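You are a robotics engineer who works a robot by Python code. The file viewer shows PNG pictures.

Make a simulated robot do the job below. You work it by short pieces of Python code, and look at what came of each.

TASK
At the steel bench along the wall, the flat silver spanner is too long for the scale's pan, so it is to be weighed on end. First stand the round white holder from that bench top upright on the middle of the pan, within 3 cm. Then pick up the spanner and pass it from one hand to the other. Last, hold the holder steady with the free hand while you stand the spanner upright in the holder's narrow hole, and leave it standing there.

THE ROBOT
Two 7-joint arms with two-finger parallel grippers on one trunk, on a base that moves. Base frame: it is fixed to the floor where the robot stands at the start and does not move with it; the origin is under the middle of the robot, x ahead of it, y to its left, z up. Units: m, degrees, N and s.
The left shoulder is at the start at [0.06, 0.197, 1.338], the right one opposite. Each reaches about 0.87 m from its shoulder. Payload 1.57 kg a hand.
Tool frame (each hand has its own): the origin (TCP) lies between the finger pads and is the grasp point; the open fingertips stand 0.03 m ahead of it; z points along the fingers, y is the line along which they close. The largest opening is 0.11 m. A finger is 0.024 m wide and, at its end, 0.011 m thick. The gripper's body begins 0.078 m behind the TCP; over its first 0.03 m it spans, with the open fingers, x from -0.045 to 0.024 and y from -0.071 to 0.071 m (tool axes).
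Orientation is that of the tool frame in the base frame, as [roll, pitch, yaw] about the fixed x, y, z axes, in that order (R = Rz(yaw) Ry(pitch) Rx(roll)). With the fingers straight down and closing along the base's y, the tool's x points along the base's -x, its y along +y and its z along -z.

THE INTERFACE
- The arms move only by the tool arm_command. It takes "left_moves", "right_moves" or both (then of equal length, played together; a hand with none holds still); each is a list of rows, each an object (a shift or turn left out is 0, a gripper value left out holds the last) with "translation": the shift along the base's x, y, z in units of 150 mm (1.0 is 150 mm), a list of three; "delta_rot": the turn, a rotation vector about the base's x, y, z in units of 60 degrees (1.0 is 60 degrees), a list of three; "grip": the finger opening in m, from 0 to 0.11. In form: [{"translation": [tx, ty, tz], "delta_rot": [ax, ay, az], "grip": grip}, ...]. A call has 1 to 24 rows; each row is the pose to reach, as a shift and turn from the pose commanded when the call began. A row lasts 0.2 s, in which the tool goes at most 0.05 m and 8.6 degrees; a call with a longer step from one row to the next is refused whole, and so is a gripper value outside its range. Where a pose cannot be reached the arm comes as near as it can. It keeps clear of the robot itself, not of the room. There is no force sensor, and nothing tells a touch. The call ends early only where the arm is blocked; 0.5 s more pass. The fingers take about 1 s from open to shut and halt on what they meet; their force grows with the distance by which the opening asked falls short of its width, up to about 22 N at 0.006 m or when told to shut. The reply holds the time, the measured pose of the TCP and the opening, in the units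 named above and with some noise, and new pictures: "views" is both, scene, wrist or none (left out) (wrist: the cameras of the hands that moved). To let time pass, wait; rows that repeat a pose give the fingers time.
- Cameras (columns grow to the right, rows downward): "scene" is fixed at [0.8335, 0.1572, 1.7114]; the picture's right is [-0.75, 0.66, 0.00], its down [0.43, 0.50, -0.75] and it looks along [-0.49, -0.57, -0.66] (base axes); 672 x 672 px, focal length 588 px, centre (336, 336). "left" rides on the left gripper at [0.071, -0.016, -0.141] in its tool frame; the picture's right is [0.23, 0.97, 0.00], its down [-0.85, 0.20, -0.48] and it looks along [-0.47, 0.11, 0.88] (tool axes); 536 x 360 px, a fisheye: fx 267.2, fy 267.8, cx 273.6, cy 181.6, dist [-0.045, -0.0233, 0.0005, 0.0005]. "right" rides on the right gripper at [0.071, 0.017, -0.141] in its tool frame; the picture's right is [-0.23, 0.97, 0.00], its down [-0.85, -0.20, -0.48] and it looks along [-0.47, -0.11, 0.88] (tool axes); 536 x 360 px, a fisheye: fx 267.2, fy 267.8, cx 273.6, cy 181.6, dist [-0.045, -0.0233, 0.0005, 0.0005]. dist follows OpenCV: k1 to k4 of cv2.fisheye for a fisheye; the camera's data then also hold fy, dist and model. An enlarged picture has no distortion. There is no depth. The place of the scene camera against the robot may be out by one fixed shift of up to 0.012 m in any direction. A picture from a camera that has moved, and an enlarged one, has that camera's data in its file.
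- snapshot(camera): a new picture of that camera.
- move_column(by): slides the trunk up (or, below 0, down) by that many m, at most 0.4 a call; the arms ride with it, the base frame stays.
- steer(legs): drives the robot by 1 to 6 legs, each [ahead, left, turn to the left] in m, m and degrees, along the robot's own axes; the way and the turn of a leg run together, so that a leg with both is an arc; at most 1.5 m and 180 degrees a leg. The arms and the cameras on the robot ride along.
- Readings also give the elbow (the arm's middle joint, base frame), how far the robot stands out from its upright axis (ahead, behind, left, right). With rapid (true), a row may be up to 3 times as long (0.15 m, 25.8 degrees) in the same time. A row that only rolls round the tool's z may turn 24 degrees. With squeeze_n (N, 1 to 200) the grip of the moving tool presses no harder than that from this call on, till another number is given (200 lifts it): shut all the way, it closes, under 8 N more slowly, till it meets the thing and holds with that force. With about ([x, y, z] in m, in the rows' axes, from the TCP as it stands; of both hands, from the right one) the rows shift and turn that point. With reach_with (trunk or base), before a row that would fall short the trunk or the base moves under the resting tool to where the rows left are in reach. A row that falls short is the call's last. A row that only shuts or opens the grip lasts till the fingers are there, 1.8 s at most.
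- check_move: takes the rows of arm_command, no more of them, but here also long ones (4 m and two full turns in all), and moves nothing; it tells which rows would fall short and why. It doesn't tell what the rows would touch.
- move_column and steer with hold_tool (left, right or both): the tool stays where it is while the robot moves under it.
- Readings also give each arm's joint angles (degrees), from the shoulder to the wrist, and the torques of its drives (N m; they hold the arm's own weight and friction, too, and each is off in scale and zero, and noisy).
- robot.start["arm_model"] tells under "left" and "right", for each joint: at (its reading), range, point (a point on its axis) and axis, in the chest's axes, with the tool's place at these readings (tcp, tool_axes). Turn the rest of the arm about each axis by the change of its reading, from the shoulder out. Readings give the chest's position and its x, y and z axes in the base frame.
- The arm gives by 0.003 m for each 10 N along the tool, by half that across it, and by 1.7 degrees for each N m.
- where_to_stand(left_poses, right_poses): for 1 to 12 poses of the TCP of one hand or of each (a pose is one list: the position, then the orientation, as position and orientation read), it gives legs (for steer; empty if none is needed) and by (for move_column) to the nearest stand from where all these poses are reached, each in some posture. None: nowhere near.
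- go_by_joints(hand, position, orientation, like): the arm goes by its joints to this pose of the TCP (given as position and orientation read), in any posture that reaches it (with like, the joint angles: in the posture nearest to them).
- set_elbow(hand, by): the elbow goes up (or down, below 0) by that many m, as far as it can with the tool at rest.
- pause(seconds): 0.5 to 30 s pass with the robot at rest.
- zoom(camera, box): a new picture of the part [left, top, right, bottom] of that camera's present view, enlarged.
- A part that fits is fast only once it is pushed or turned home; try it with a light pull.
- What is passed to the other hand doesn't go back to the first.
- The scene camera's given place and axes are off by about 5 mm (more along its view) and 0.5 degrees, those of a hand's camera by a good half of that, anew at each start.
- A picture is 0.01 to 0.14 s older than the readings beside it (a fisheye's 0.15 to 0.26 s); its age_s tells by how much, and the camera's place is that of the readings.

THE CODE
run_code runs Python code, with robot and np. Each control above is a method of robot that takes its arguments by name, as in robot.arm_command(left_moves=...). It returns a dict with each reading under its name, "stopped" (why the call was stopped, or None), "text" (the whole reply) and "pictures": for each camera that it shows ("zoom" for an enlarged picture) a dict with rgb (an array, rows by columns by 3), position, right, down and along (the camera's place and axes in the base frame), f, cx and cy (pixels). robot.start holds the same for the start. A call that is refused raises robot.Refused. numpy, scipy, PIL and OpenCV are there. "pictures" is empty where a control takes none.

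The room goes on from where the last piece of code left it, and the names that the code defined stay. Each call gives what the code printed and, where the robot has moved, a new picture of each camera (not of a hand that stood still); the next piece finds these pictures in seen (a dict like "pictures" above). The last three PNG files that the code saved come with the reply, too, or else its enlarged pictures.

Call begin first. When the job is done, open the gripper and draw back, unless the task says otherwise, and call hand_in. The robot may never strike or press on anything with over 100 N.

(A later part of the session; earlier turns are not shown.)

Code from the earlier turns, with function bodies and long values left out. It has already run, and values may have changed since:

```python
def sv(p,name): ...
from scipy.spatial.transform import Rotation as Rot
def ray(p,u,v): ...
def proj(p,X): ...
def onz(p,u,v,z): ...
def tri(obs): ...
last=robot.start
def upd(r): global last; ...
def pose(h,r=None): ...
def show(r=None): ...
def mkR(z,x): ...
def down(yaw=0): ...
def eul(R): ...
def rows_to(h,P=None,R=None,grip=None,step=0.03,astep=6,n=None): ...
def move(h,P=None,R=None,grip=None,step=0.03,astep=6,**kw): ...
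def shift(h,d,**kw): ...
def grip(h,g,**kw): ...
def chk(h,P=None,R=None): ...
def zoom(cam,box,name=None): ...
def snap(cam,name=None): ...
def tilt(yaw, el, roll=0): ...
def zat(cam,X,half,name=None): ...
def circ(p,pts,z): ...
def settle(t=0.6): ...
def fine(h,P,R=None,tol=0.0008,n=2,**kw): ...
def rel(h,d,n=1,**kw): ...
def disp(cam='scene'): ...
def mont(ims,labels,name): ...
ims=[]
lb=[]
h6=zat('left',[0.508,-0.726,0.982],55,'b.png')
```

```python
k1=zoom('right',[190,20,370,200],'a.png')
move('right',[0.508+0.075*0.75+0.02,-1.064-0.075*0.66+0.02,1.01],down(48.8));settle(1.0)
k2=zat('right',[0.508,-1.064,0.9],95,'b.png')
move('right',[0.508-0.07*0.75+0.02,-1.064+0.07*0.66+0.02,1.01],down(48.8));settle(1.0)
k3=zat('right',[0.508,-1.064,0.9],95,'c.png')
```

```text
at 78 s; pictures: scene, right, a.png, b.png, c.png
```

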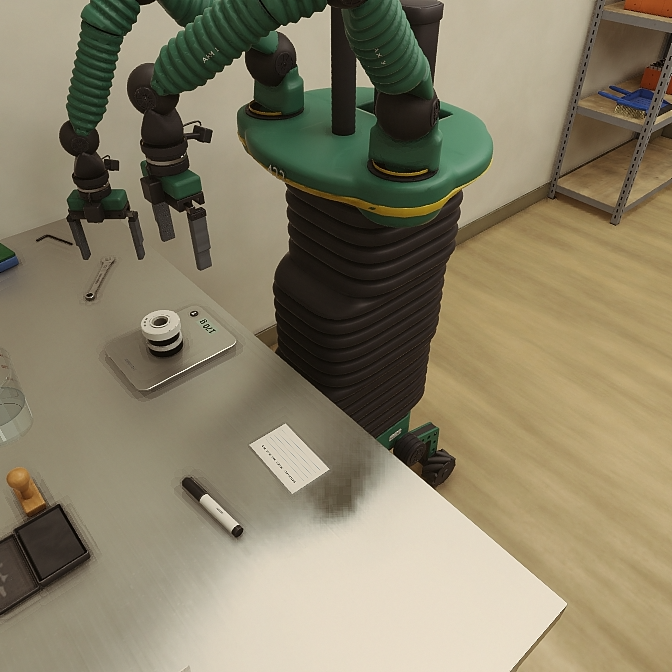

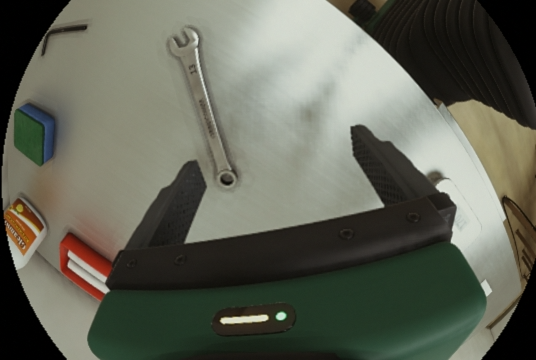

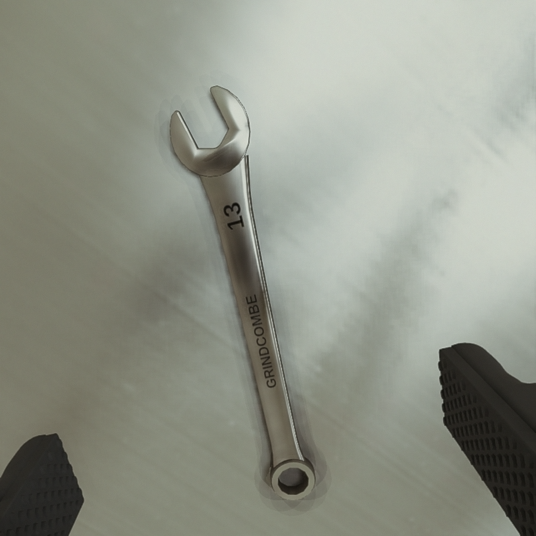

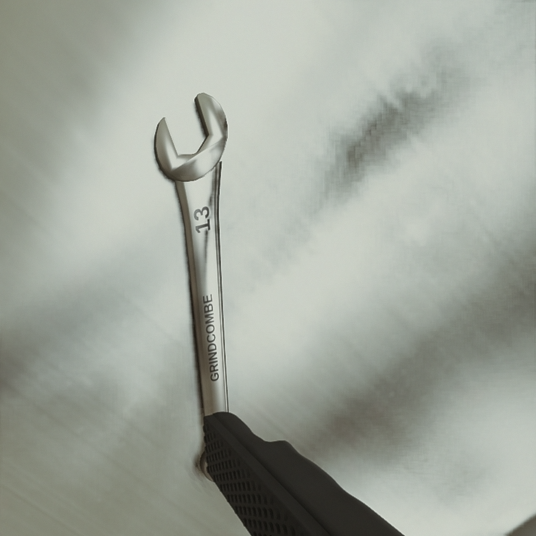

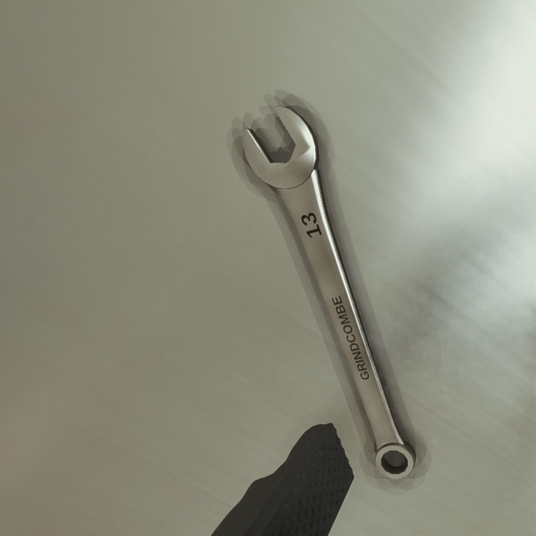

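```python
print('13',tri([(k1,234,216),(k2,203,220),(k3,311,225)]))
print('G',tri([(k1,271,384),(k2,214,377),(k3,364,376)]))
print('E',tri([(k1,252,298),(k2,208,298),(k3,337,300)]))
print('tipL',tri([(k1,177,111),(k2,164,118),(k3,248,129)]))
print('tipR',tri([(k1,211,88),(k2,197,95),(k3,277,107)]))
print('ring',tri([(k1,293,481),(k3,395,462)]))
print('ring',circ(k1,[(271,481),(315,481),(293,462),(293,500)],0.905))
for n,u,v in [('headL',170,138),('headR',250,130),('h1L',226,262),('h1R',258,256),('midL',242,330),('midR',271,325),('h3L',267,430),('h3R',293,425),('neckL',202,178),('neckR',248,160)]:
    print(n,onz(k1,u,v,0.902))
AM=robot.start['arm_model']
def fk(h,q,full=False):
    m=AM[h];R=np.eye(3);t=np.zeros(3);pts=[]
    for i in range(7):
        a=np.array(m['axis'][i]);p=np.array(m['point'][i])
        pts.append(R@p+t)
        Ri=Rot.from_rotvec(a/np.linalg.norm(a)*np.radians(q[i]-m['at'][i])).as_matrix()
        t=R@(p-Ri@p)+t;R=R@Ri
    C=np.array(last['chest axes']).T;c=np.array(last['chest position'])
    P=C@(R@np.array(m['tcp'])+t)+c;Rt=C@R@np.array(m['tool_axes']).T
    if full: return P,Rt,[C@p+c for p in pts]
    return P,Rt
for h in('left','right'): print(fk(h,last[h+'_joint angles'])[0],pose(h)[0])
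from scipy.optimize import least_squares
def ik(h,P,R,q0,w=0.002):
    rg=np.array(AM[h]['range']);q0=np.clip(np.array(q0,float),rg[:,0]+1,rg[:,1]-1)
    def f(q):
        p,r=fk(h,q);return np.r_[(p-P)*100,(Rot.from_matrix(r)*R.inv()).as_rotvec()*20,(q-q0)*w]
    s=least_squares(f,q0,bounds=(rg[:,0]+.5,rg[:,1]-.5));return s.x,np.linalg.norm(s.fun[:6])
def simpath(h,q,poses,n=10):
    p0,r0=fk(h,q);r0=Rot.from_matrix(r0)
    for P,R in poses:
        P=np.array(P);rv=(R*r0.inv()).as_rotvec();em=0
        for i in range(1,n+1):
            q,e=ik(h,p0+(P-p0)*i/n,Rot.from_rotvec(rv*i/n)*r0,q);em=max(em,e)
        print(P,np.round(q),round(em,2),'elbow',fk(h,q,True)[2][3]);p0,r0=P,R
    return q
q=simpath('right',last['right_joint angles'],[([0.508,-1.064,0.93],down(48.8)),([0.49,-1.0,1.0],down(-90)),([0.47,-0.88,1.05],tilt(90,0,180)),([0.508,-0.83,0.99],tilt(90,20,180)),([0.508,-0.726,0.96],tilt(90,20,180))])
q=simpath('left',last['left_joint angles'],[([0.47,-0.855,1.2],down(0)),([0.47,-0.855,1.12],down(0)),([0.508,-0.726,1.15],down(0)),([0.508,-0.726,1.07],down(0))])
```

```text
13 (array([ 0.4717, -1.0952,  0.9045]), array([0.0008, 0.0011, 0.0003]))
G (array([ 0.5179, -1.0429,  0.9047]), array([0.0005, 0.0007, 0.0003]))
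E (array([ 0.4931, -1.0712,  0.9043]), array([0.0008, 0.0009, 0.0001]))
tipL (array([ 0.455 , -1.1324,  0.9026]), array([0.0008, 0.0009, 0.0002]))
tipR (array([ 0.4416, -1.1264,  0.9016]), array([0.0008, 0.0008, 0.0004]))
ring (array([ 0.5512, -1.0052,  0.9029]), array([0.0001, 0.0001]))
ring (array([ 0.5505, -1.0059]), np.float64(0.02073021418630685), array([ 0.0001,  0.0001, -0.0001, -0.0001]))
headL [ 0.4638 -1.1306  0.902 ]
headR [ 0.4443 -1.108   0.902 ]
h1L [ 0.4877 -1.0886  0.902 ]
h1R [ 0.4783 -1.0794  0.902 ]
midL [ 0.5065 -1.0672  0.902 ]
midR [ 0.4975 -1.0585  0.902 ]
h3L [ 0.5374 -1.031   0.902 ]
h3R [ 0.5284 -1.0228  0.902 ]
neckL [ 0.468  -1.1135  0.902 ]
neckR [ 0.4528 -1.1029  0.902 ]
[ 0.4602 -0.6559  1.183 ] [ 0.4607 -0.6572  1.1809]
[ 0.4738 -0.9979  1.0127] [ 0.4751 -0.9982  1.0114]
[ 0.508 -1.064  0.93 ] [ 13.  66.  -7.  87.  14.  27. -76.] 0.0 elbow [ 0.3515 -0.9919  1.4324]
[ 0.49 -1.    1.  ] [-17.  59. -36. 102.  54.  38.  39.] 0.0 elbow [ 0.3361 -0.8581  1.4736]
[ 0.47 -0.88  1.05] [ 24.  86.  -3.  74.  68. 101.  18.] 0.0 elbow [ 0.3455 -1.0522  1.3266]
[ 0.508 -0.83   0.99 ] [14. 83. -5. 74. 72. 81. 21.] 0.0 elbow [ 0.3647 -0.9978  1.3429]
[ 0.508 -0.726  0.96 ] [ 5. 86.  1. 74. 78. 72. 20.] 0.0 elbow [ 0.3725 -0.9482  1.3234]
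[ 0.47  -0.855  1.2  ] [-11.  51.  49.  75. -38.  71.  61.] 0.0 elbow [ 0.3054 -0.6016  1.5182]
[ 0.47  -0.855  1.12 ] [-12.  57.  45.  79. -42.  62.  64.] 0.0 elbow [ 0.3232 -0.6098  1.4866]
[ 0.508 -0.726  1.15 ] [  7.  49.  48.  89. -40.  60.  51.] 0.0 elbow [ 0.3123 -0.5218  1.5232]
[ 0.508 -0.726  1.07 ] [  4.  57.  42.  89. -46.  52.  54.] 0.0 elbow [ 0.3363 -0.5313  1.4849]
at 78 s; pictures: none, as the robot has not moved
```

```python
G=np.array([0.5073,-1.0567])
move('right',[G[0],G[1],0.99],down(48.8),grip=0.04);settle()
fine('right',[G[0],G[1],0.945],down(48.8),step=0.012,tol=0.0015);show()
k4=zoom('right',[170,30,370,230],'a.png')
zoom('scene',[55,215,155,315],'b.png')
```

```text
fine right [ 0.5083 -1.0575  0.9456] [180.0, -0.1, -131.2] gap 0.04
t 82.5 stopped None base [-0.0008, -0.7279, 0.4] chest [0.0016, -0.728, 1.3383] out [0.566, 0.299, 0.315, 0.395]
  left [0.4604, -0.6581, 1.1819] [179.9, 0.0, -179.8] gap 0.1102 q [22.9, 36.0, 53.3, 106.3, -35.0, 55.6, 45.9] tq [-0.86, -7.97, 2.58, -5.04, -0.22, -0.19, 0.04] elb [0.2543, -0.4748, 1.5771]
  right [0.5083, -1.0575, 0.9456] [180.0, -0.1, -131.2] gap 0.04 q [10.7, 63.1, -8.1, 90.2, 15.5, 27.6, -76.8] tq [-0.04, -16.13, -0.89, -3.52, 0.01, -0.09, -0.05] elb [0.353, -0.9844, 1.4477]
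at 82 s; pictures: scene, right, a.png, b.png
```

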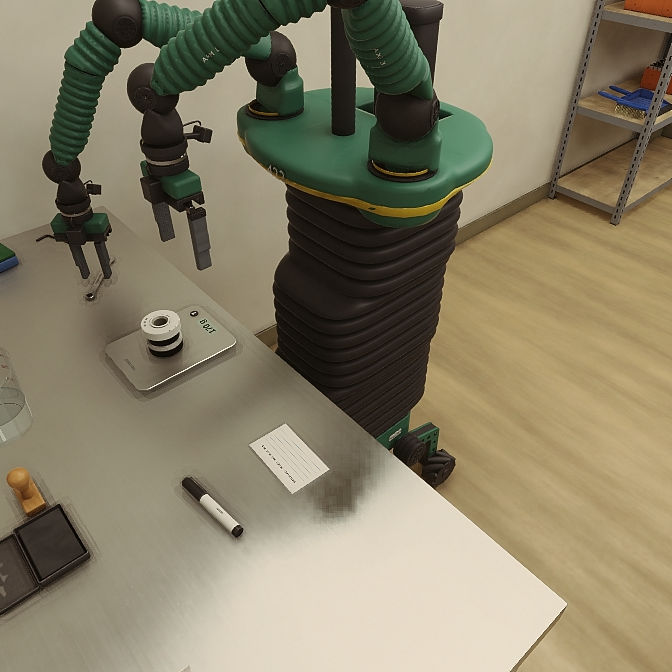

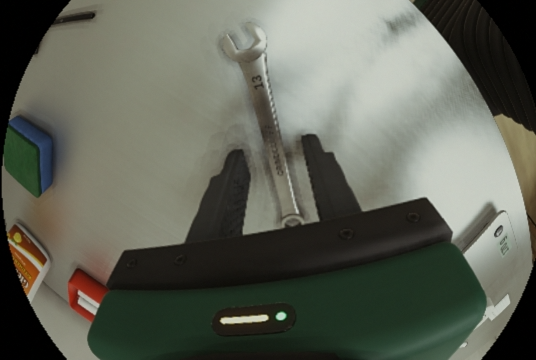

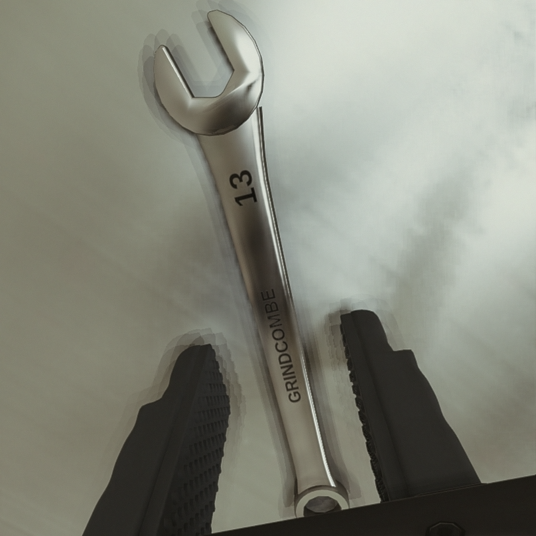

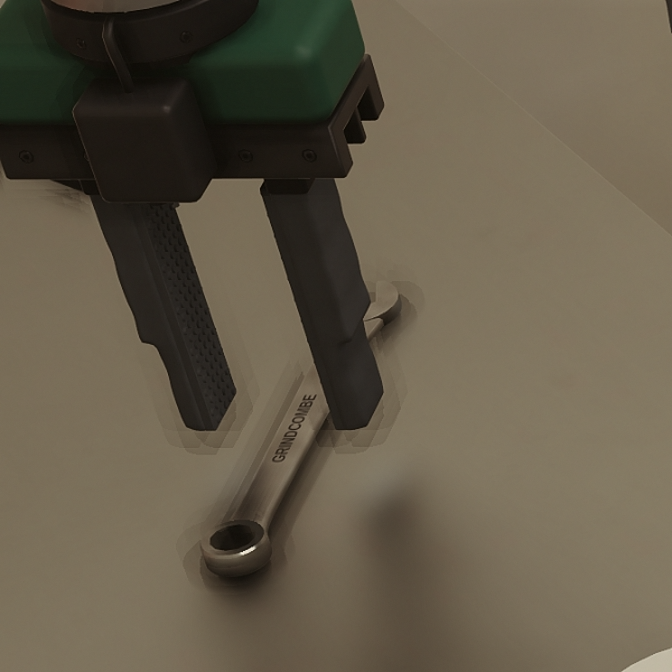

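```python
def toolc(h,X):
    p,R=pose(h);return R.inv().apply(np.array(X)-p)
print('handle in tool',toolc('right',onz(k4,280,345,0.902)),toolc('right',onz(k4,243,188,0.902)),toolc('right',onz(k4,321,505,0.904)))
rel('right',[-0.0008,0.0008,0.932-0.9456],n=4);settle()
t0=np.array(last['right_joint torques']);print(pose('right')[0],t0)
for i in range(9):
    rel('right',[0,0,-0.001]);settle(0.5)
    t=np.array(last['right_joint torques']);print(pose('right')[0],t-t0)
    if t[1]-t0[1]>1.3: break
zoom('scene',[55,230,135,310],'b.png')
```

```text
handle in tool [0.0004 0.0015 0.0436] [0.051  0.002  0.0437] [-0.0668  0.0022  0.0415]
[ 0.5082 -1.0552  0.9312] [ -0.11 -16.36  -0.96  -3.37   0.03  -0.07  -0.02]
[ 0.5075 -1.0549  0.9307] [ 0.14 -0.09 -0.01  0.   -0.02  0.01 -0.01]
[ 0.5073 -1.0553  0.9305] [ 0.46  0.8  -0.15  0.45 -0.11  0.02 -0.05]
[ 0.5072 -1.0552  0.9305] [-0.38  2.31  0.62  1.21  0.01  0.22  0.01]
at 87 s; pictures: scene, right, b.png
```

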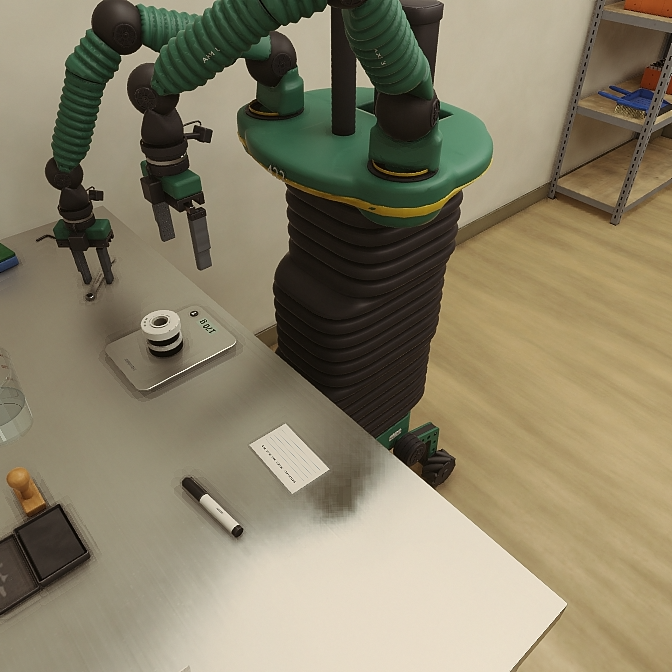

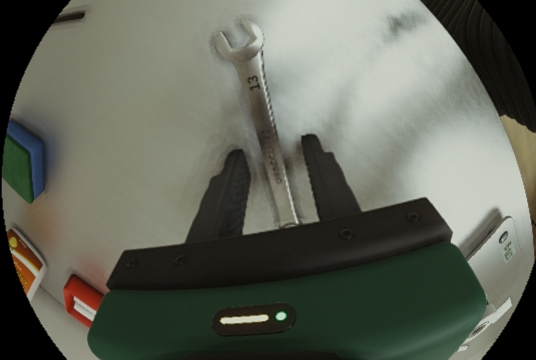

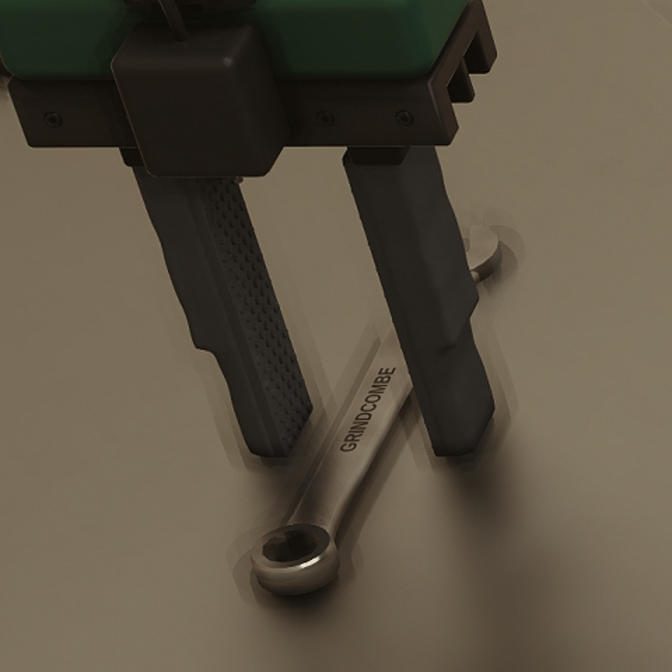

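```python
rel('right',[0,0,0.0025]);settle();print(pose('right')[0],np.array(last['right_joint torques'])-t0)
grip('right',0.02);grip('right',0.0);settle();show()
zoom('right',[170,10,380,220],'a.png')
rel('right',[0,0,0.012],n=4);settle(1.5);show()
k5=zoom('right',[170,10,380,220],'b.png')
zoom('scene',[55,230,135,310],'c.png')
```

```text
[ 0.5086 -1.0545  0.9301] [ 0.16 -0.18 -0.05  0.19 -0.05 -0.02 -0.01]
t 89.8 stopped None base [-0.0008, -0.7279, 0.4] chest [0.0014, -0.7277, 1.3383] out [0.566, 0.299, 0.316, 0.393]
  left [0.4602, -0.6578, 1.1819] [179.9, 0.0, -179.8] gap 0.1102 q [22.9, 36.0, 53.3, 106.3, -35.0, 55.6, 45.9] tq [-0.64, -7.53, 2.34, -4.96, -0.25, -0.1, 0.05] elb [0.2543, -0.4748, 1.5771]
  right [0.508, -1.055, 0.931] [179.9, 0.1, -131.1] gap 0.0126 q [11.1, 65.1, -7.4, 89.0, 15.5, 26.8, -76.7] tq [0.31, -15.46, -0.83, -2.58, -0.01, -0.09, -0.06] elb [0.3483, -0.9852, 1.4368]
t 92.5 stopped None base [-0.0008, -0.7279, 0.4] chest [0.0017, -0.7281, 1.3383] out [0.566, 0.299, 0.315, 0.394]
  left [0.4604, -0.6582, 1.1819] [179.9, 0.0, -179.8] gap 0.1102 q [22.9, 36.0, 53.3, 106.3, -35.0, 55.6, 45.9] tq [-0.94, -7.78, 2.5, -5.11, -0.27, -0.15, 0.07] elb [0.2543, -0.4748, 1.5771]
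  right [0.5079, -1.0552, 0.9416] [179.8, 0.2, -131.1] gap 0.0126 q [11.1, 63.4, -7.6, 90.0, 15.2, 27.6, -76.7] tq [-0.04, -16.57, -0.98, -3.53, -0.01, -0.05, -0.04] elb [0.3434, -0.9839, 1.4449]
at 93 s; pictures: scene, right, a.png, b.png, c.png
```

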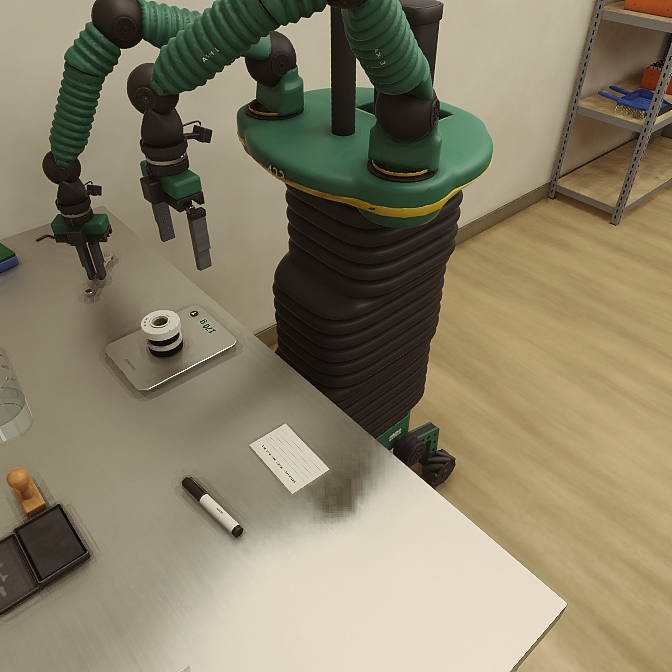

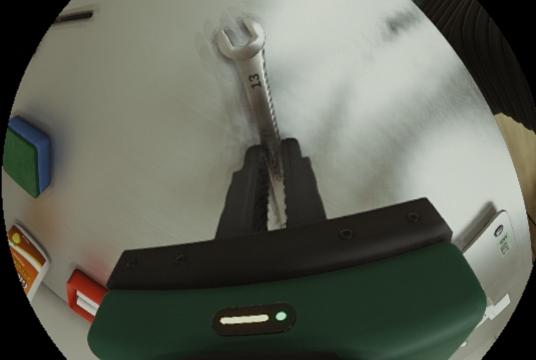

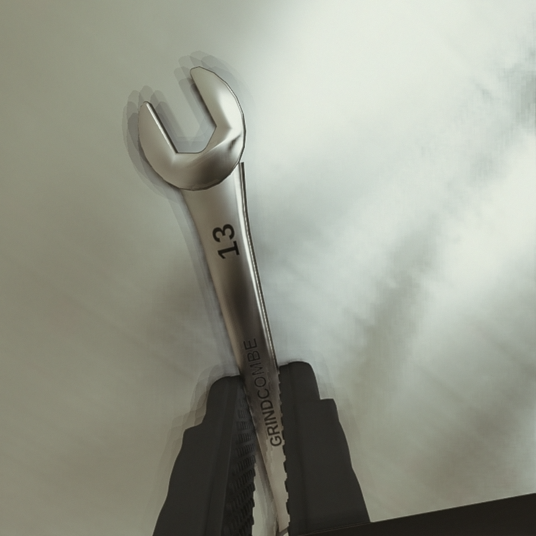

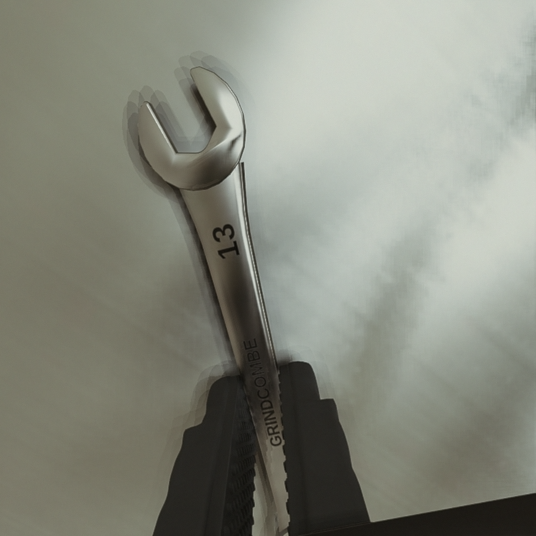

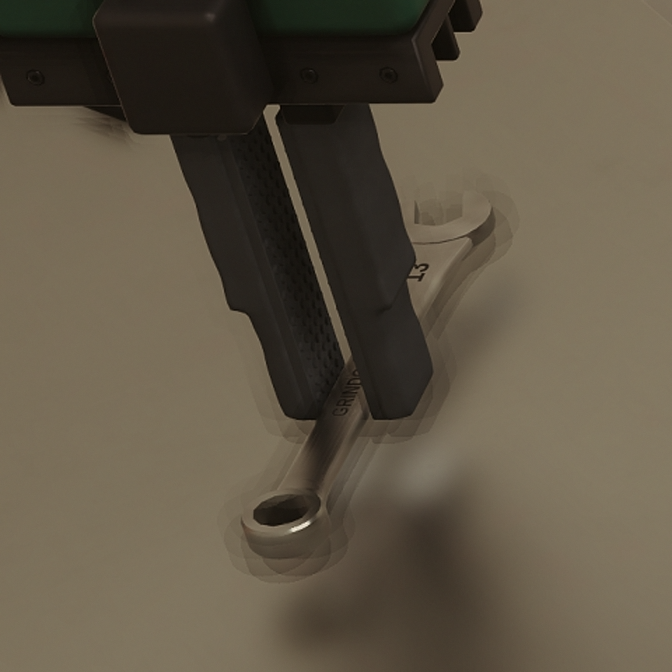

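```python
move('right',[0.505,-1.05,0.96],down(48.8),step=0.008)
move('right',[0.495,-1.02,0.965],down(-20),step=0.01,astep=4.5);show()
move('right',[0.49,-1.0,0.97],down(-90),step=0.01,astep=4.5);settle();show()
k6=zoom('right',[170,10,380,220],'b.png')
```

```text
t 97.1 stopped None base [-0.0008, -0.7279, 0.4] chest [0.0017, -0.7276, 1.338] out [0.551, 0.299, 0.316, 0.355]
  left [0.4604, -0.6577, 1.1818] [179.9, 0.0, -179.8] gap 0.1102 q [22.9, 36.0, 53.3, 106.2, -35.0, 55.6, 45.9] tq [-0.69, -7.79, 2.36, -4.8, -0.21, -0.14, 0.09] elb [0.2543, -0.4748, 1.5771]
  right [0.495, -1.0191, 0.9644] [-179.9, -0.1, 159.6] gap 0.0126 q [-4.3, 60.1, -21.7, 97.9, 39.9, 30.0, -22.3] tq [0.45, -15.32, -2.45, -3.37, 0.08, 0.04, 0.0] elb [0.3432, -0.9136, 1.4624]
t 101.8 stopped None base [-0.0008, -0.7279, 0.4] chest [0.0028, -0.7268, 1.3376] out [0.548, 0.299, 0.316, 0.331]
  left [0.4605, -0.6575, 1.1814] [179.9, 0.0, -179.8] gap 0.1102 q [23.0, 36.0, 53.3, 106.2, -35.0, 55.7, 45.9] tq [-0.88, -7.81, 2.26, -4.83, -0.24, -0.13, 0.08] elb [0.2543, -0.4748, 1.5771]
  right [0.4899, -1.0015, 0.9708] [-179.8, 0.2, 90.0] gap 0.0126 q [-16.6, 63.2, -34.5, 100.1, 57.9, 36.4, 37.3] tq [-0.02, -15.06, -4.0, -2.59, 0.01, -0.06, -0.03] elb [0.3426, -0.8599, 1.4521]
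at 102 s; pictures: scene, right, b.png
```

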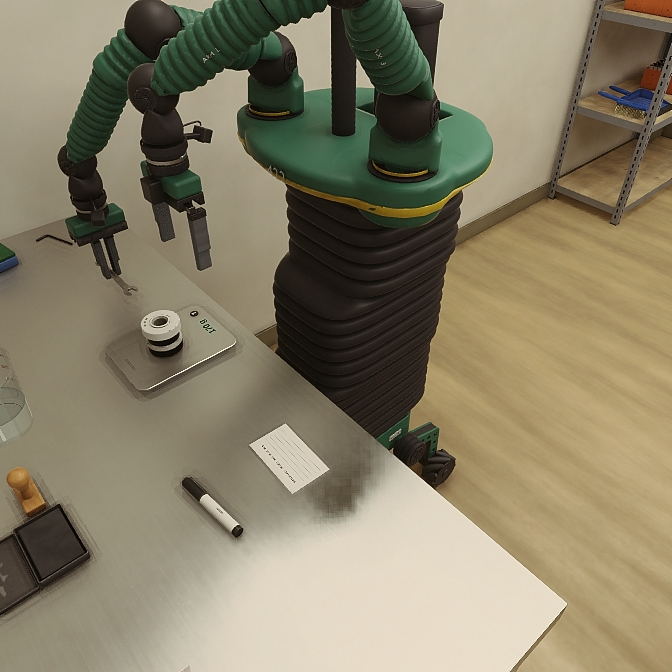

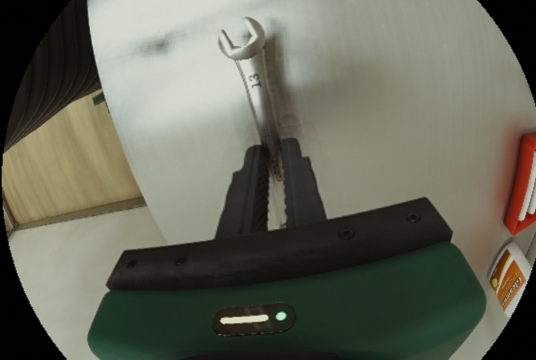

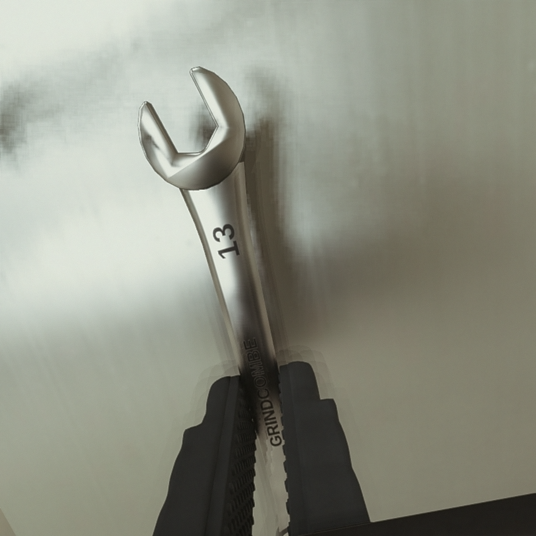

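```python
move('right',[0.48,-0.965,1.005],tilt(90,45,180),step=0.01,astep=3.5);show()
move('right',[0.47,-0.92,1.03],tilt(90,0,180),step=0.01,astep=3.5);settle(1.0);show()
k7=zoom('right',[170,10,380,220],'a.png')
sp=zat('scene',[0.47,-0.893,1.04],60,'b.png')
lp=zat('left',[0.47,-0.893,1.04],70,'c.png')
```

```text
pos err [ 0.0018 -0.0011  0.0031] time: 105.3
left_position: [0.4629, -0.6583, 1.1817]
left_orientation: [179.9, 0.0, -179.8]
left_finger_gap: 0.1102
left_joint angles: [22.9, 36.0, 53.3, 106.3, -35.0, 55.6, 45.9]
left_joint torques: [-0.95, -7.67, 2.3, -4.79, -0.28, -0.13, 0.06]
left_elbow: [0.2543, -0.4748, 1.5771]
right_position:
t 105.3 stopped None base [-0.0008, -0.7279, 0.4] chest [0.0023, -0.7286, 1.3376] out [0.535, 0.299, 0.315, 0.469]
  left [0.4629, -0.6583, 1.1817] [179.9, 0.0, -179.8] gap 0.1102 q [22.9, 36.0, 53.3, 106.3, -35.0, 55.6, 45.9] tq [-0.95, -7.67, 2.3, -4.79, -0.28, -0.13, 0.06] elb [0.2543, -0.4748, 1.5771]
  right [0.4782, -0.9639, 1.0019] [179.7, -44.9, 90.2] gap 0.0126 q [13.6, 67.0, -18.5, 88.6, 62.9, 70.8, 18.8] tq [-0.3, -16.82, -1.3, -2.64, 0.36, 0.84, -0.03] elb [0.3475, -1.003, 1.4292]
t 109.4 stopped None base [-0.0008, -0.7279, 0.4] chest [0.0022, -0.7282, 1.3387] out [0.528, 0.299, 0.319, 0.479]
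  left [0.4628, -0.6583, 1.1817] [179.9, 0.0, -179.8] gap 0.1102 q [23.8, 36.8, 54.6, 106.3, -36.3, 56.0, 46.8] tq [-0.74, -7.73, 2.47, -4.71, -0.28, -0.16, 0.09] elb [0.2529, -0.4747, 1.5767]
  right [0.4704, -0.9198, 1.0306] [-17.8, -89.6, -72.4] gap 0.0126 q [28.2, 91.4, -3.6, 63.6, 65.9, 104.6, 21.0] tq [-0.05, -16.51, 0.99, -2.52, 0.56, 1.27, -0.02] elb [0.3346, -1.0705, 1.2979]
at 109 s; pictures: scene, right, a.png, b.png, c.png
```

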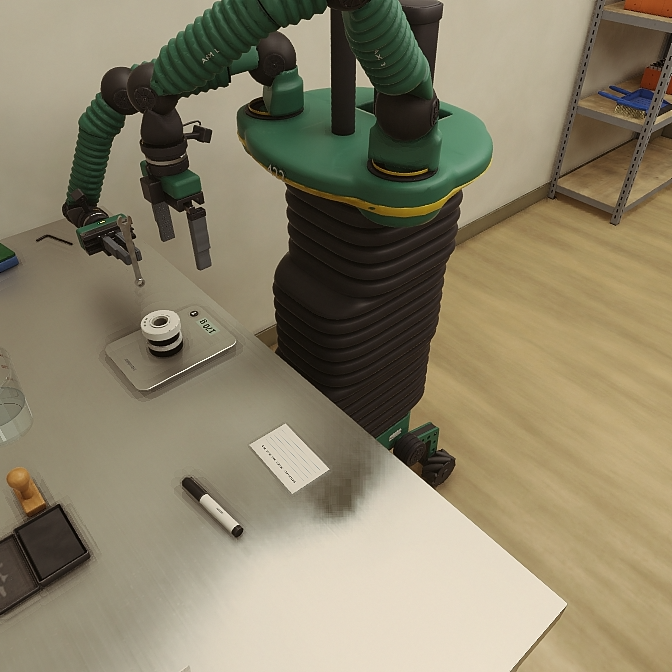

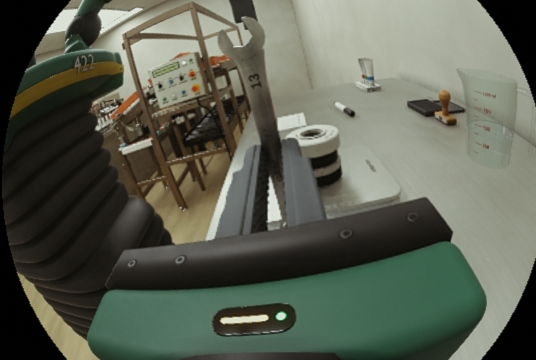

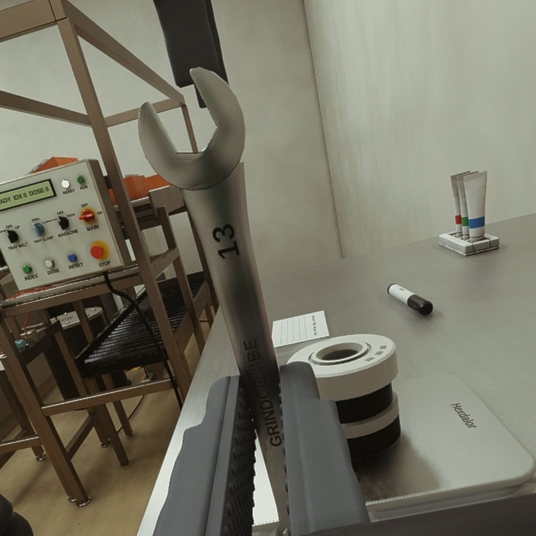

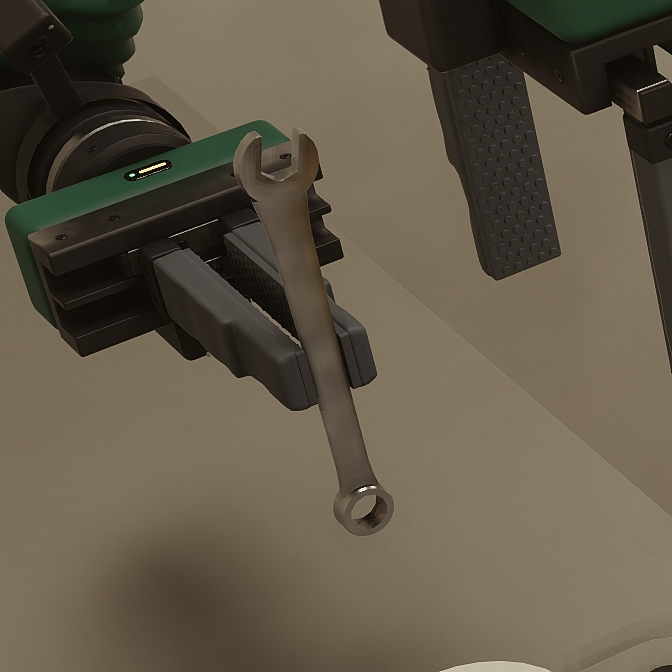

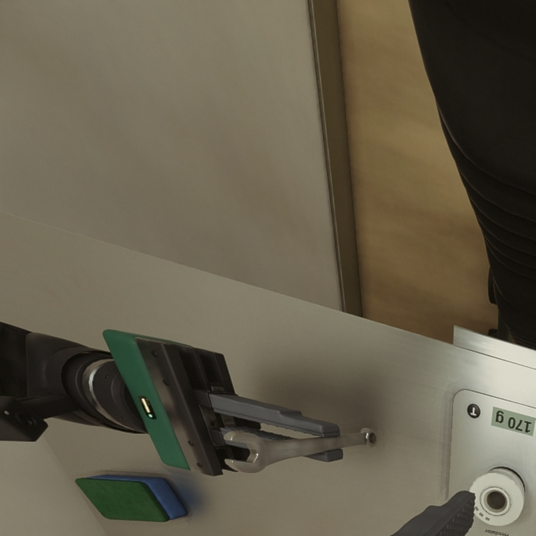

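```python
move('left',[0.47,-0.80,1.20],down(0),grip=0.045)
fine('left',[0.47,-0.8935,1.175],down(0),step=0.02,tol=0.0015);show()
l1=zat('left',[0.47,-0.893,1.10],70,'a.png')
r1=zoom('right',[150,0,330,180],'b.png')
sp=zat('scene',[0.47,-0.893,1.09],60,'c.png')
```

```text
pos err [ 0.0017 -0.0008  0.0028] time: 110.9
left_position: [0.4683, -0.7992, 1.1972]
left_orientation: [179.9, 0.0, 179.8]
left_finger_gap: 0.0451
left_joint angles: [0.0, 45.3, 51.8, 87.4, -37.9, 65.9, 58.9]
left_joint torques: [-0.49, -10.08, 3.12, -4.67, -0.23, -0.22, 0.07]
left_elbow: [0.2949, -0.5545, 1.544]
right_position: [
pos err [0.0032 0.0008 0.0012] time: 112.5
left_position: [0.4668, -0.8943, 1.1738]
left_orientation: [-179.7, -0.1, 179.8]
left_finger_gap: 0.0451
left_joint angles: [-16.7, 55.2, 47.0, 70.2, -39.3, 70.1, 63.1]
left_joint torques: [-0.02, -12.07, 3.03, -4.74, -0.23, -0.22, 0.11]
left_elbow: [0.3067, -0.6312, 1.4962]
right_positi
fine left [ 0.4695 -0.8945  1.1732] [180.0, 0.1, 179.8] gap 0.0451
t 115.5 stopped None base [-0.0008, -0.7279, 0.4] chest [0.0028, -0.7295, 1.3391] out [0.528, 0.299, 0.285, 0.479]
  left [0.4695, -0.8945, 1.1732] [180.0, 0.1, 179.8] gap 0.0451 q [-17.3, 55.5, 46.6, 69.2, -39.5, 70.7, 63.0] tq [-0.95, -12.06, 2.65, -5.06, -0.24, -0.13, 0.09] elb [0.3083, -0.6305, 1.4973]
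  right [0.4705, -0.9199, 1.0305] [-18.1, -89.7, -72.2] gap 0.0126 q [28.1, 91.4, -3.6, 63.8, 65.9, 104.4, 20.9] tq [0.11, -16.55, 0.96, -2.68, 0.53, 1.27, -0.02] elb [0.331, -1.0736, 1.2962]
at 116 s; pictures: scene, left, a.png, b.png, c.png
```

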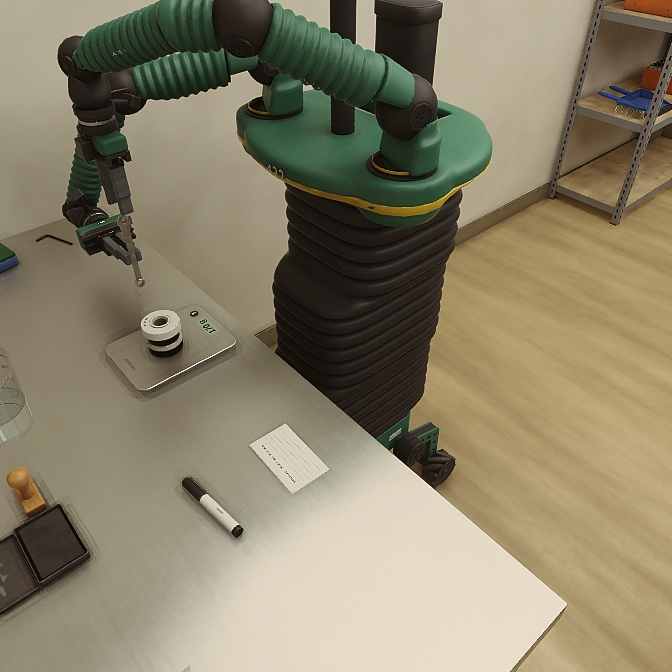

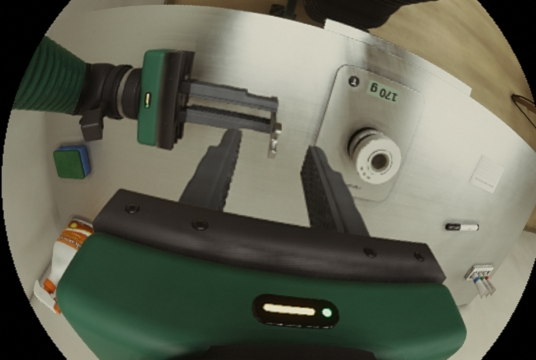

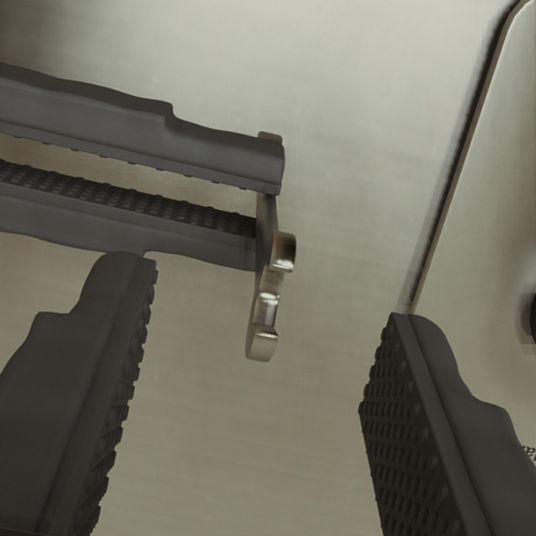

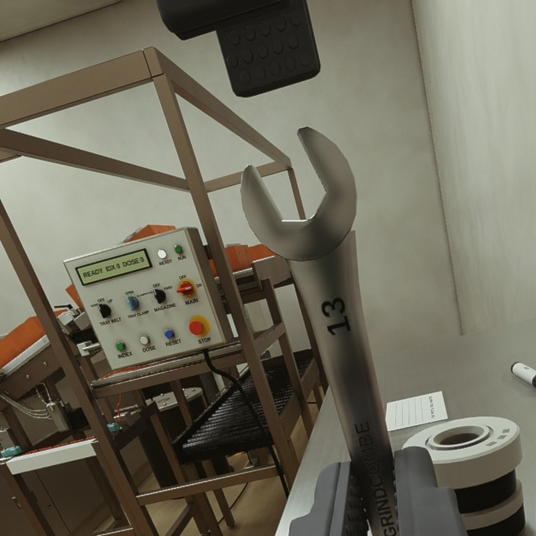

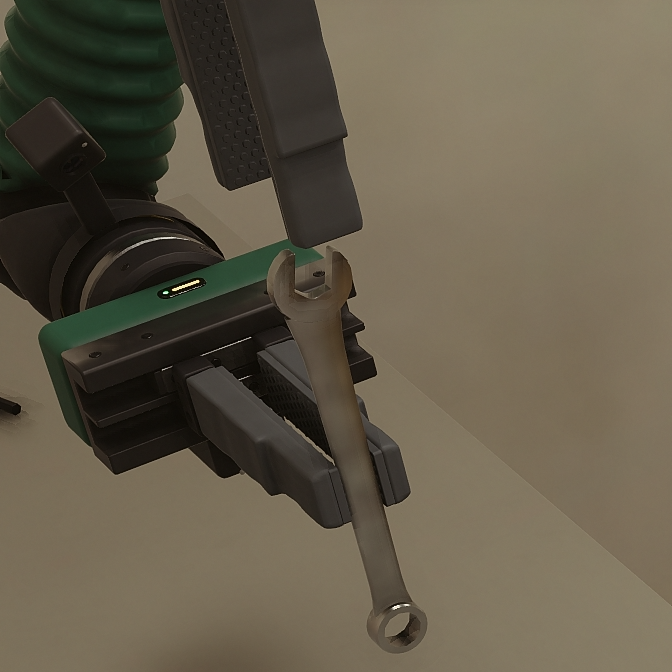

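```python
for a,b in [((268,298),(248,166)),((265,337),(303,128))]:
    X,e=tri([(l1,*a),(r1,*b)]);print(X,e,toolc('left',X),toolc('right',X))
move('left',[0.4695,-0.8935,1.112],down(0),step=0.008);settle(1.0);show()
l2=zoom('left',[205,110,345,250],'a.png')
r2=zoom('right',[150,0,330,180],'b.png')
sp=zat('scene',[0.47,-0.893,1.07],60,'c.png')
```

```text
[ 0.4625 -0.8949  1.1226] [0.0022 0.0022] [ 0.0071 -0.0004  0.0505] [ 0.092  -0.0083  0.0255]
[ 0.4743 -0.8934  1.1258] [0.0016 0.0016] [-0.0047  0.0011  0.0474] [0.0952 0.0035 0.027 ]
t 118.5 stopped None base [-0.0008, -0.7279, 0.4] chest [0.0024, -0.7295, 1.337] out [0.528, 0.299, 0.285, 0.479]
  left [0.4701, -0.8945, 1.1131] [180.0, 0.1, 179.8] gap 0.0451 q [-17.4, 60.8, 45.1, 71.2, -43.4, 64.6, 65.0] tq [-0.88, -12.08, 2.92, -4.5, -0.23, -0.13, 0.08] elb [0.3195, -0.6382, 1.4657]
  right [0.4705, -0.9199, 1.0305] [-18.0, -89.7, -72.2] gap 0.0126 q [28.1, 91.1, -3.6, 64.1, 65.9, 104.4, 20.9] tq [-0.17, -16.71, 0.99, -2.74, 0.54, 1.25, -0.03] elb [0.331, -1.0736, 1.2962]
at 119 s; pictures: scene, left, a.png, b.png, c.png
```

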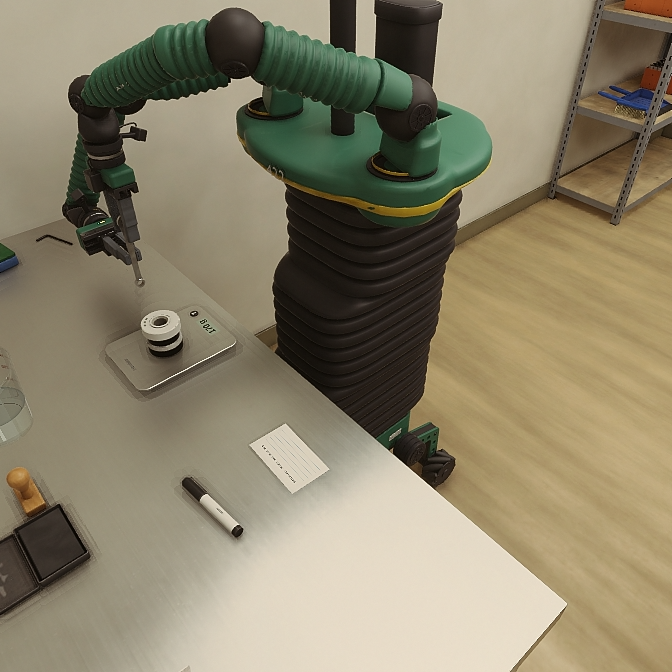

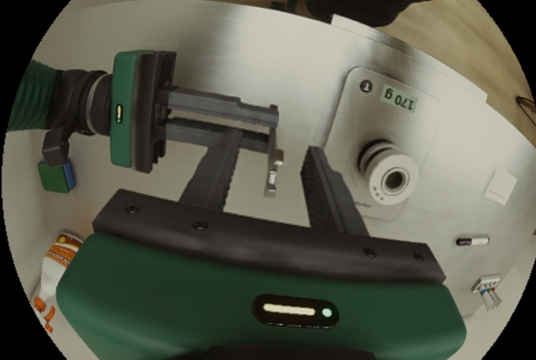

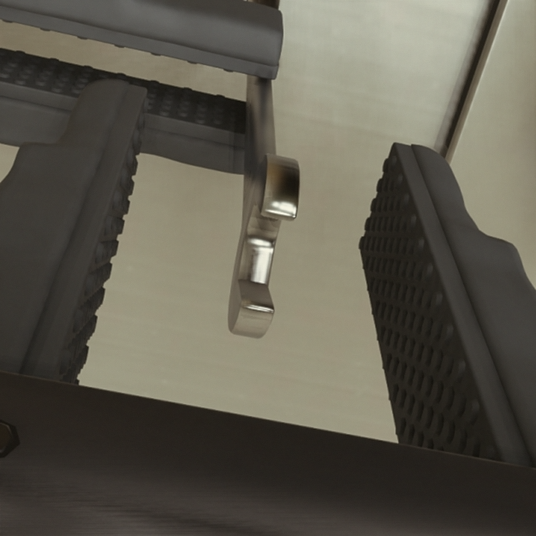

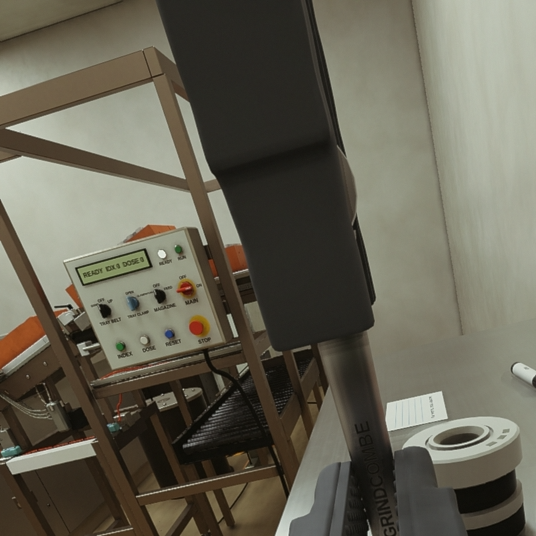

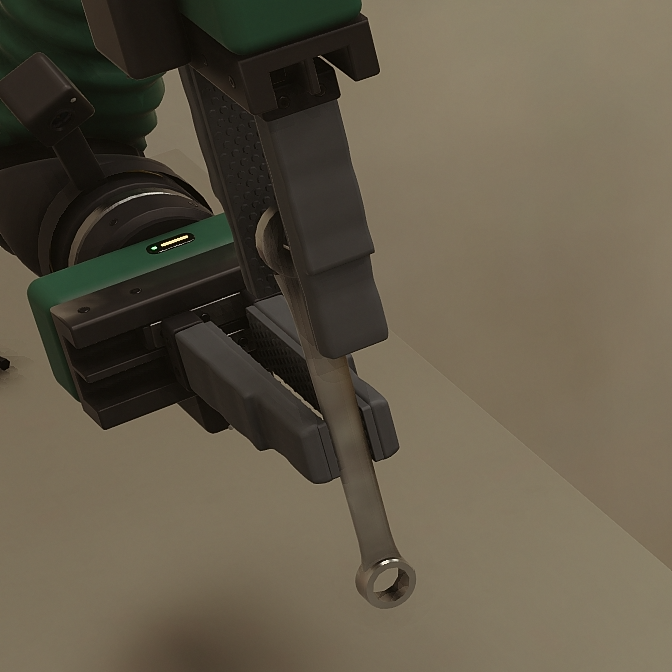

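```python
def ontool(h,p,u,v,axis,val):
    P,R=pose(h);o,d=ray(p,u,v);o=R.inv().apply(o-P);d=R.inv().apply(d)
    return o+d*(val-o[axis])/d[axis]
print('tips',ontool('left',l2,147,88,2,0.029),ontool('left',l2,392,145,2,0.029))
print('head near',ontool('left',l2,263,205,2,-0.005),ontool('left',l2,296,212,2,-0.005))
print('head far tip',ontool('left',l2,240,307,2,-0.013),ontool('left',l2,274,313,2,-0.013))
grip('left',0.016);settle()
l3=zoom('left',[225,110,325,210],'a.png');show()
```

```text
tips [ 0.0147 -0.0243  0.029 ] [0.0143 0.022  0.029 ]
head near [ 0.012  -0.0022 -0.005 ] [ 0.012  0.003 -0.005]
head far tip [-0.0019 -0.0026 -0.013 ] [-0.0018  0.0027 -0.013 ]
t 119.9 stopped None base [-0.0008, -0.7279, 0.4] chest [0.0024, -0.7295, 1.337] out [0.528, 0.299, 0.285, 0.479]
  left [0.4703, -0.8943, 1.1125] [-179.9, -0.3, 179.9] gap 0.0162 q [-17.1, 61.0, 45.3, 71.1, -43.1, 64.6, 64.6] tq [-0.86, -12.09, 3.01, -4.52, -0.22, -0.19, 0.08] elb [0.3238, -0.6352, 1.4663]
  right [0.4705, -0.9199, 1.0305] [-18.2, -89.6, -72.1] gap 0.0126 q [28.1, 91.1, -3.6, 64.1, 65.9, 104.4, 20.9] tq [-0.17, -16.67, 0.92, -2.5, 0.55, 1.26, -0.02] elb [0.331, -1.0736, 1.2962]
at 120 s; pictures: scene, left, a.png
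```

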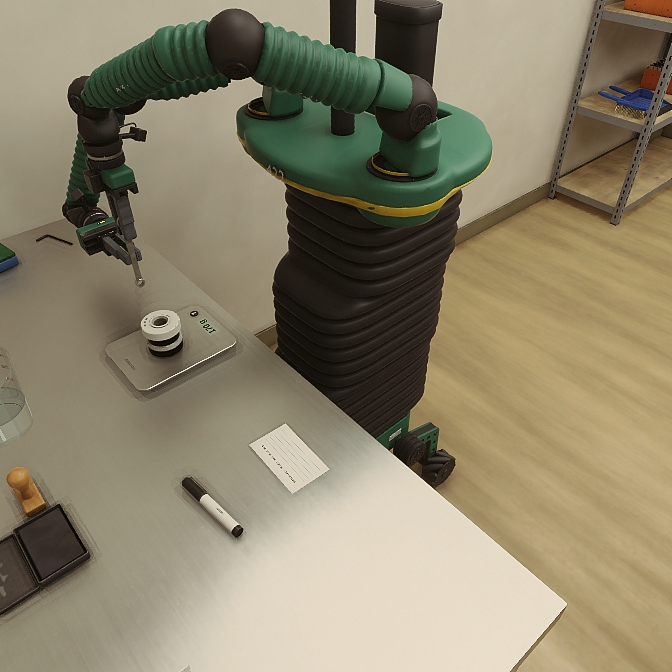

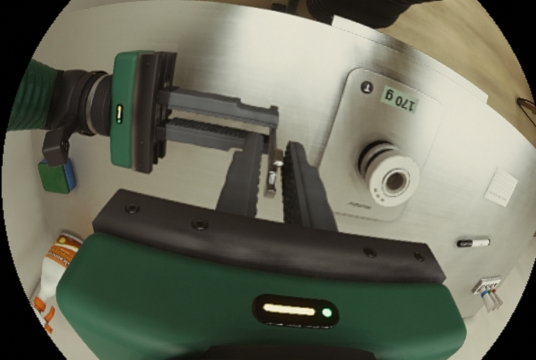

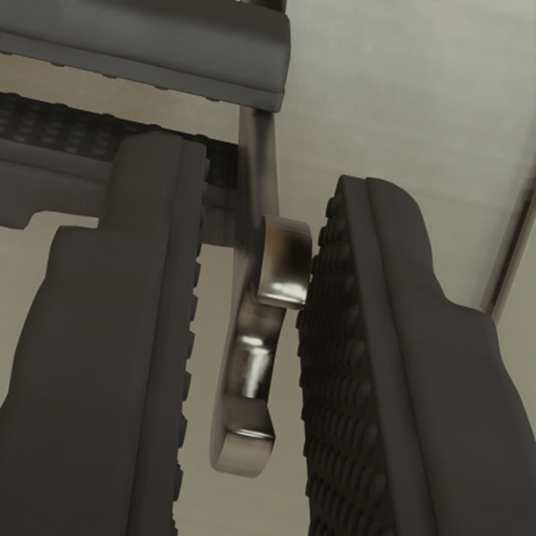

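```python
rel('left',[0,0.0012,0]);settle();print(pose('left')[0])
grip('left',0.0);settle(1.0);show()
l4=zoom('left',[225,110,325,210],'a.png')
sp=zat('scene',[0.47,-0.893,1.05],55,'c.png')
```

```text
[ 0.4706 -0.8914  1.1149]
t 122.7 stopped None base [-0.0008, -0.7279, 0.4] chest [0.0024, -0.7295, 1.337] out [0.528, 0.299, 0.285, 0.479]
  left [0.4718, -0.8932, 1.1143] [-179.5, -0.4, 179.9] gap 0.0055 q [-16.8, 60.9, 45.4, 71.2, -43.0, 64.6, 64.3] tq [-0.69, -12.16, 2.75, -4.28, -0.29, 0.07, 0.09] elb [0.3228, -0.6346, 1.4671]
  right [0.4704, -0.9197, 1.0305] [-14.2, -89.5, -75.8] gap 0.0126 q [28.1, 91.1, -3.6, 64.1, 65.9, 104.5, 20.8] tq [0.38, -16.73, 0.83, -2.83, 0.58, 1.22, -0.01] elb [0.331, -1.0736, 1.2962]
at 123 s; pictures: scene, right, left, a.png, c.png
```

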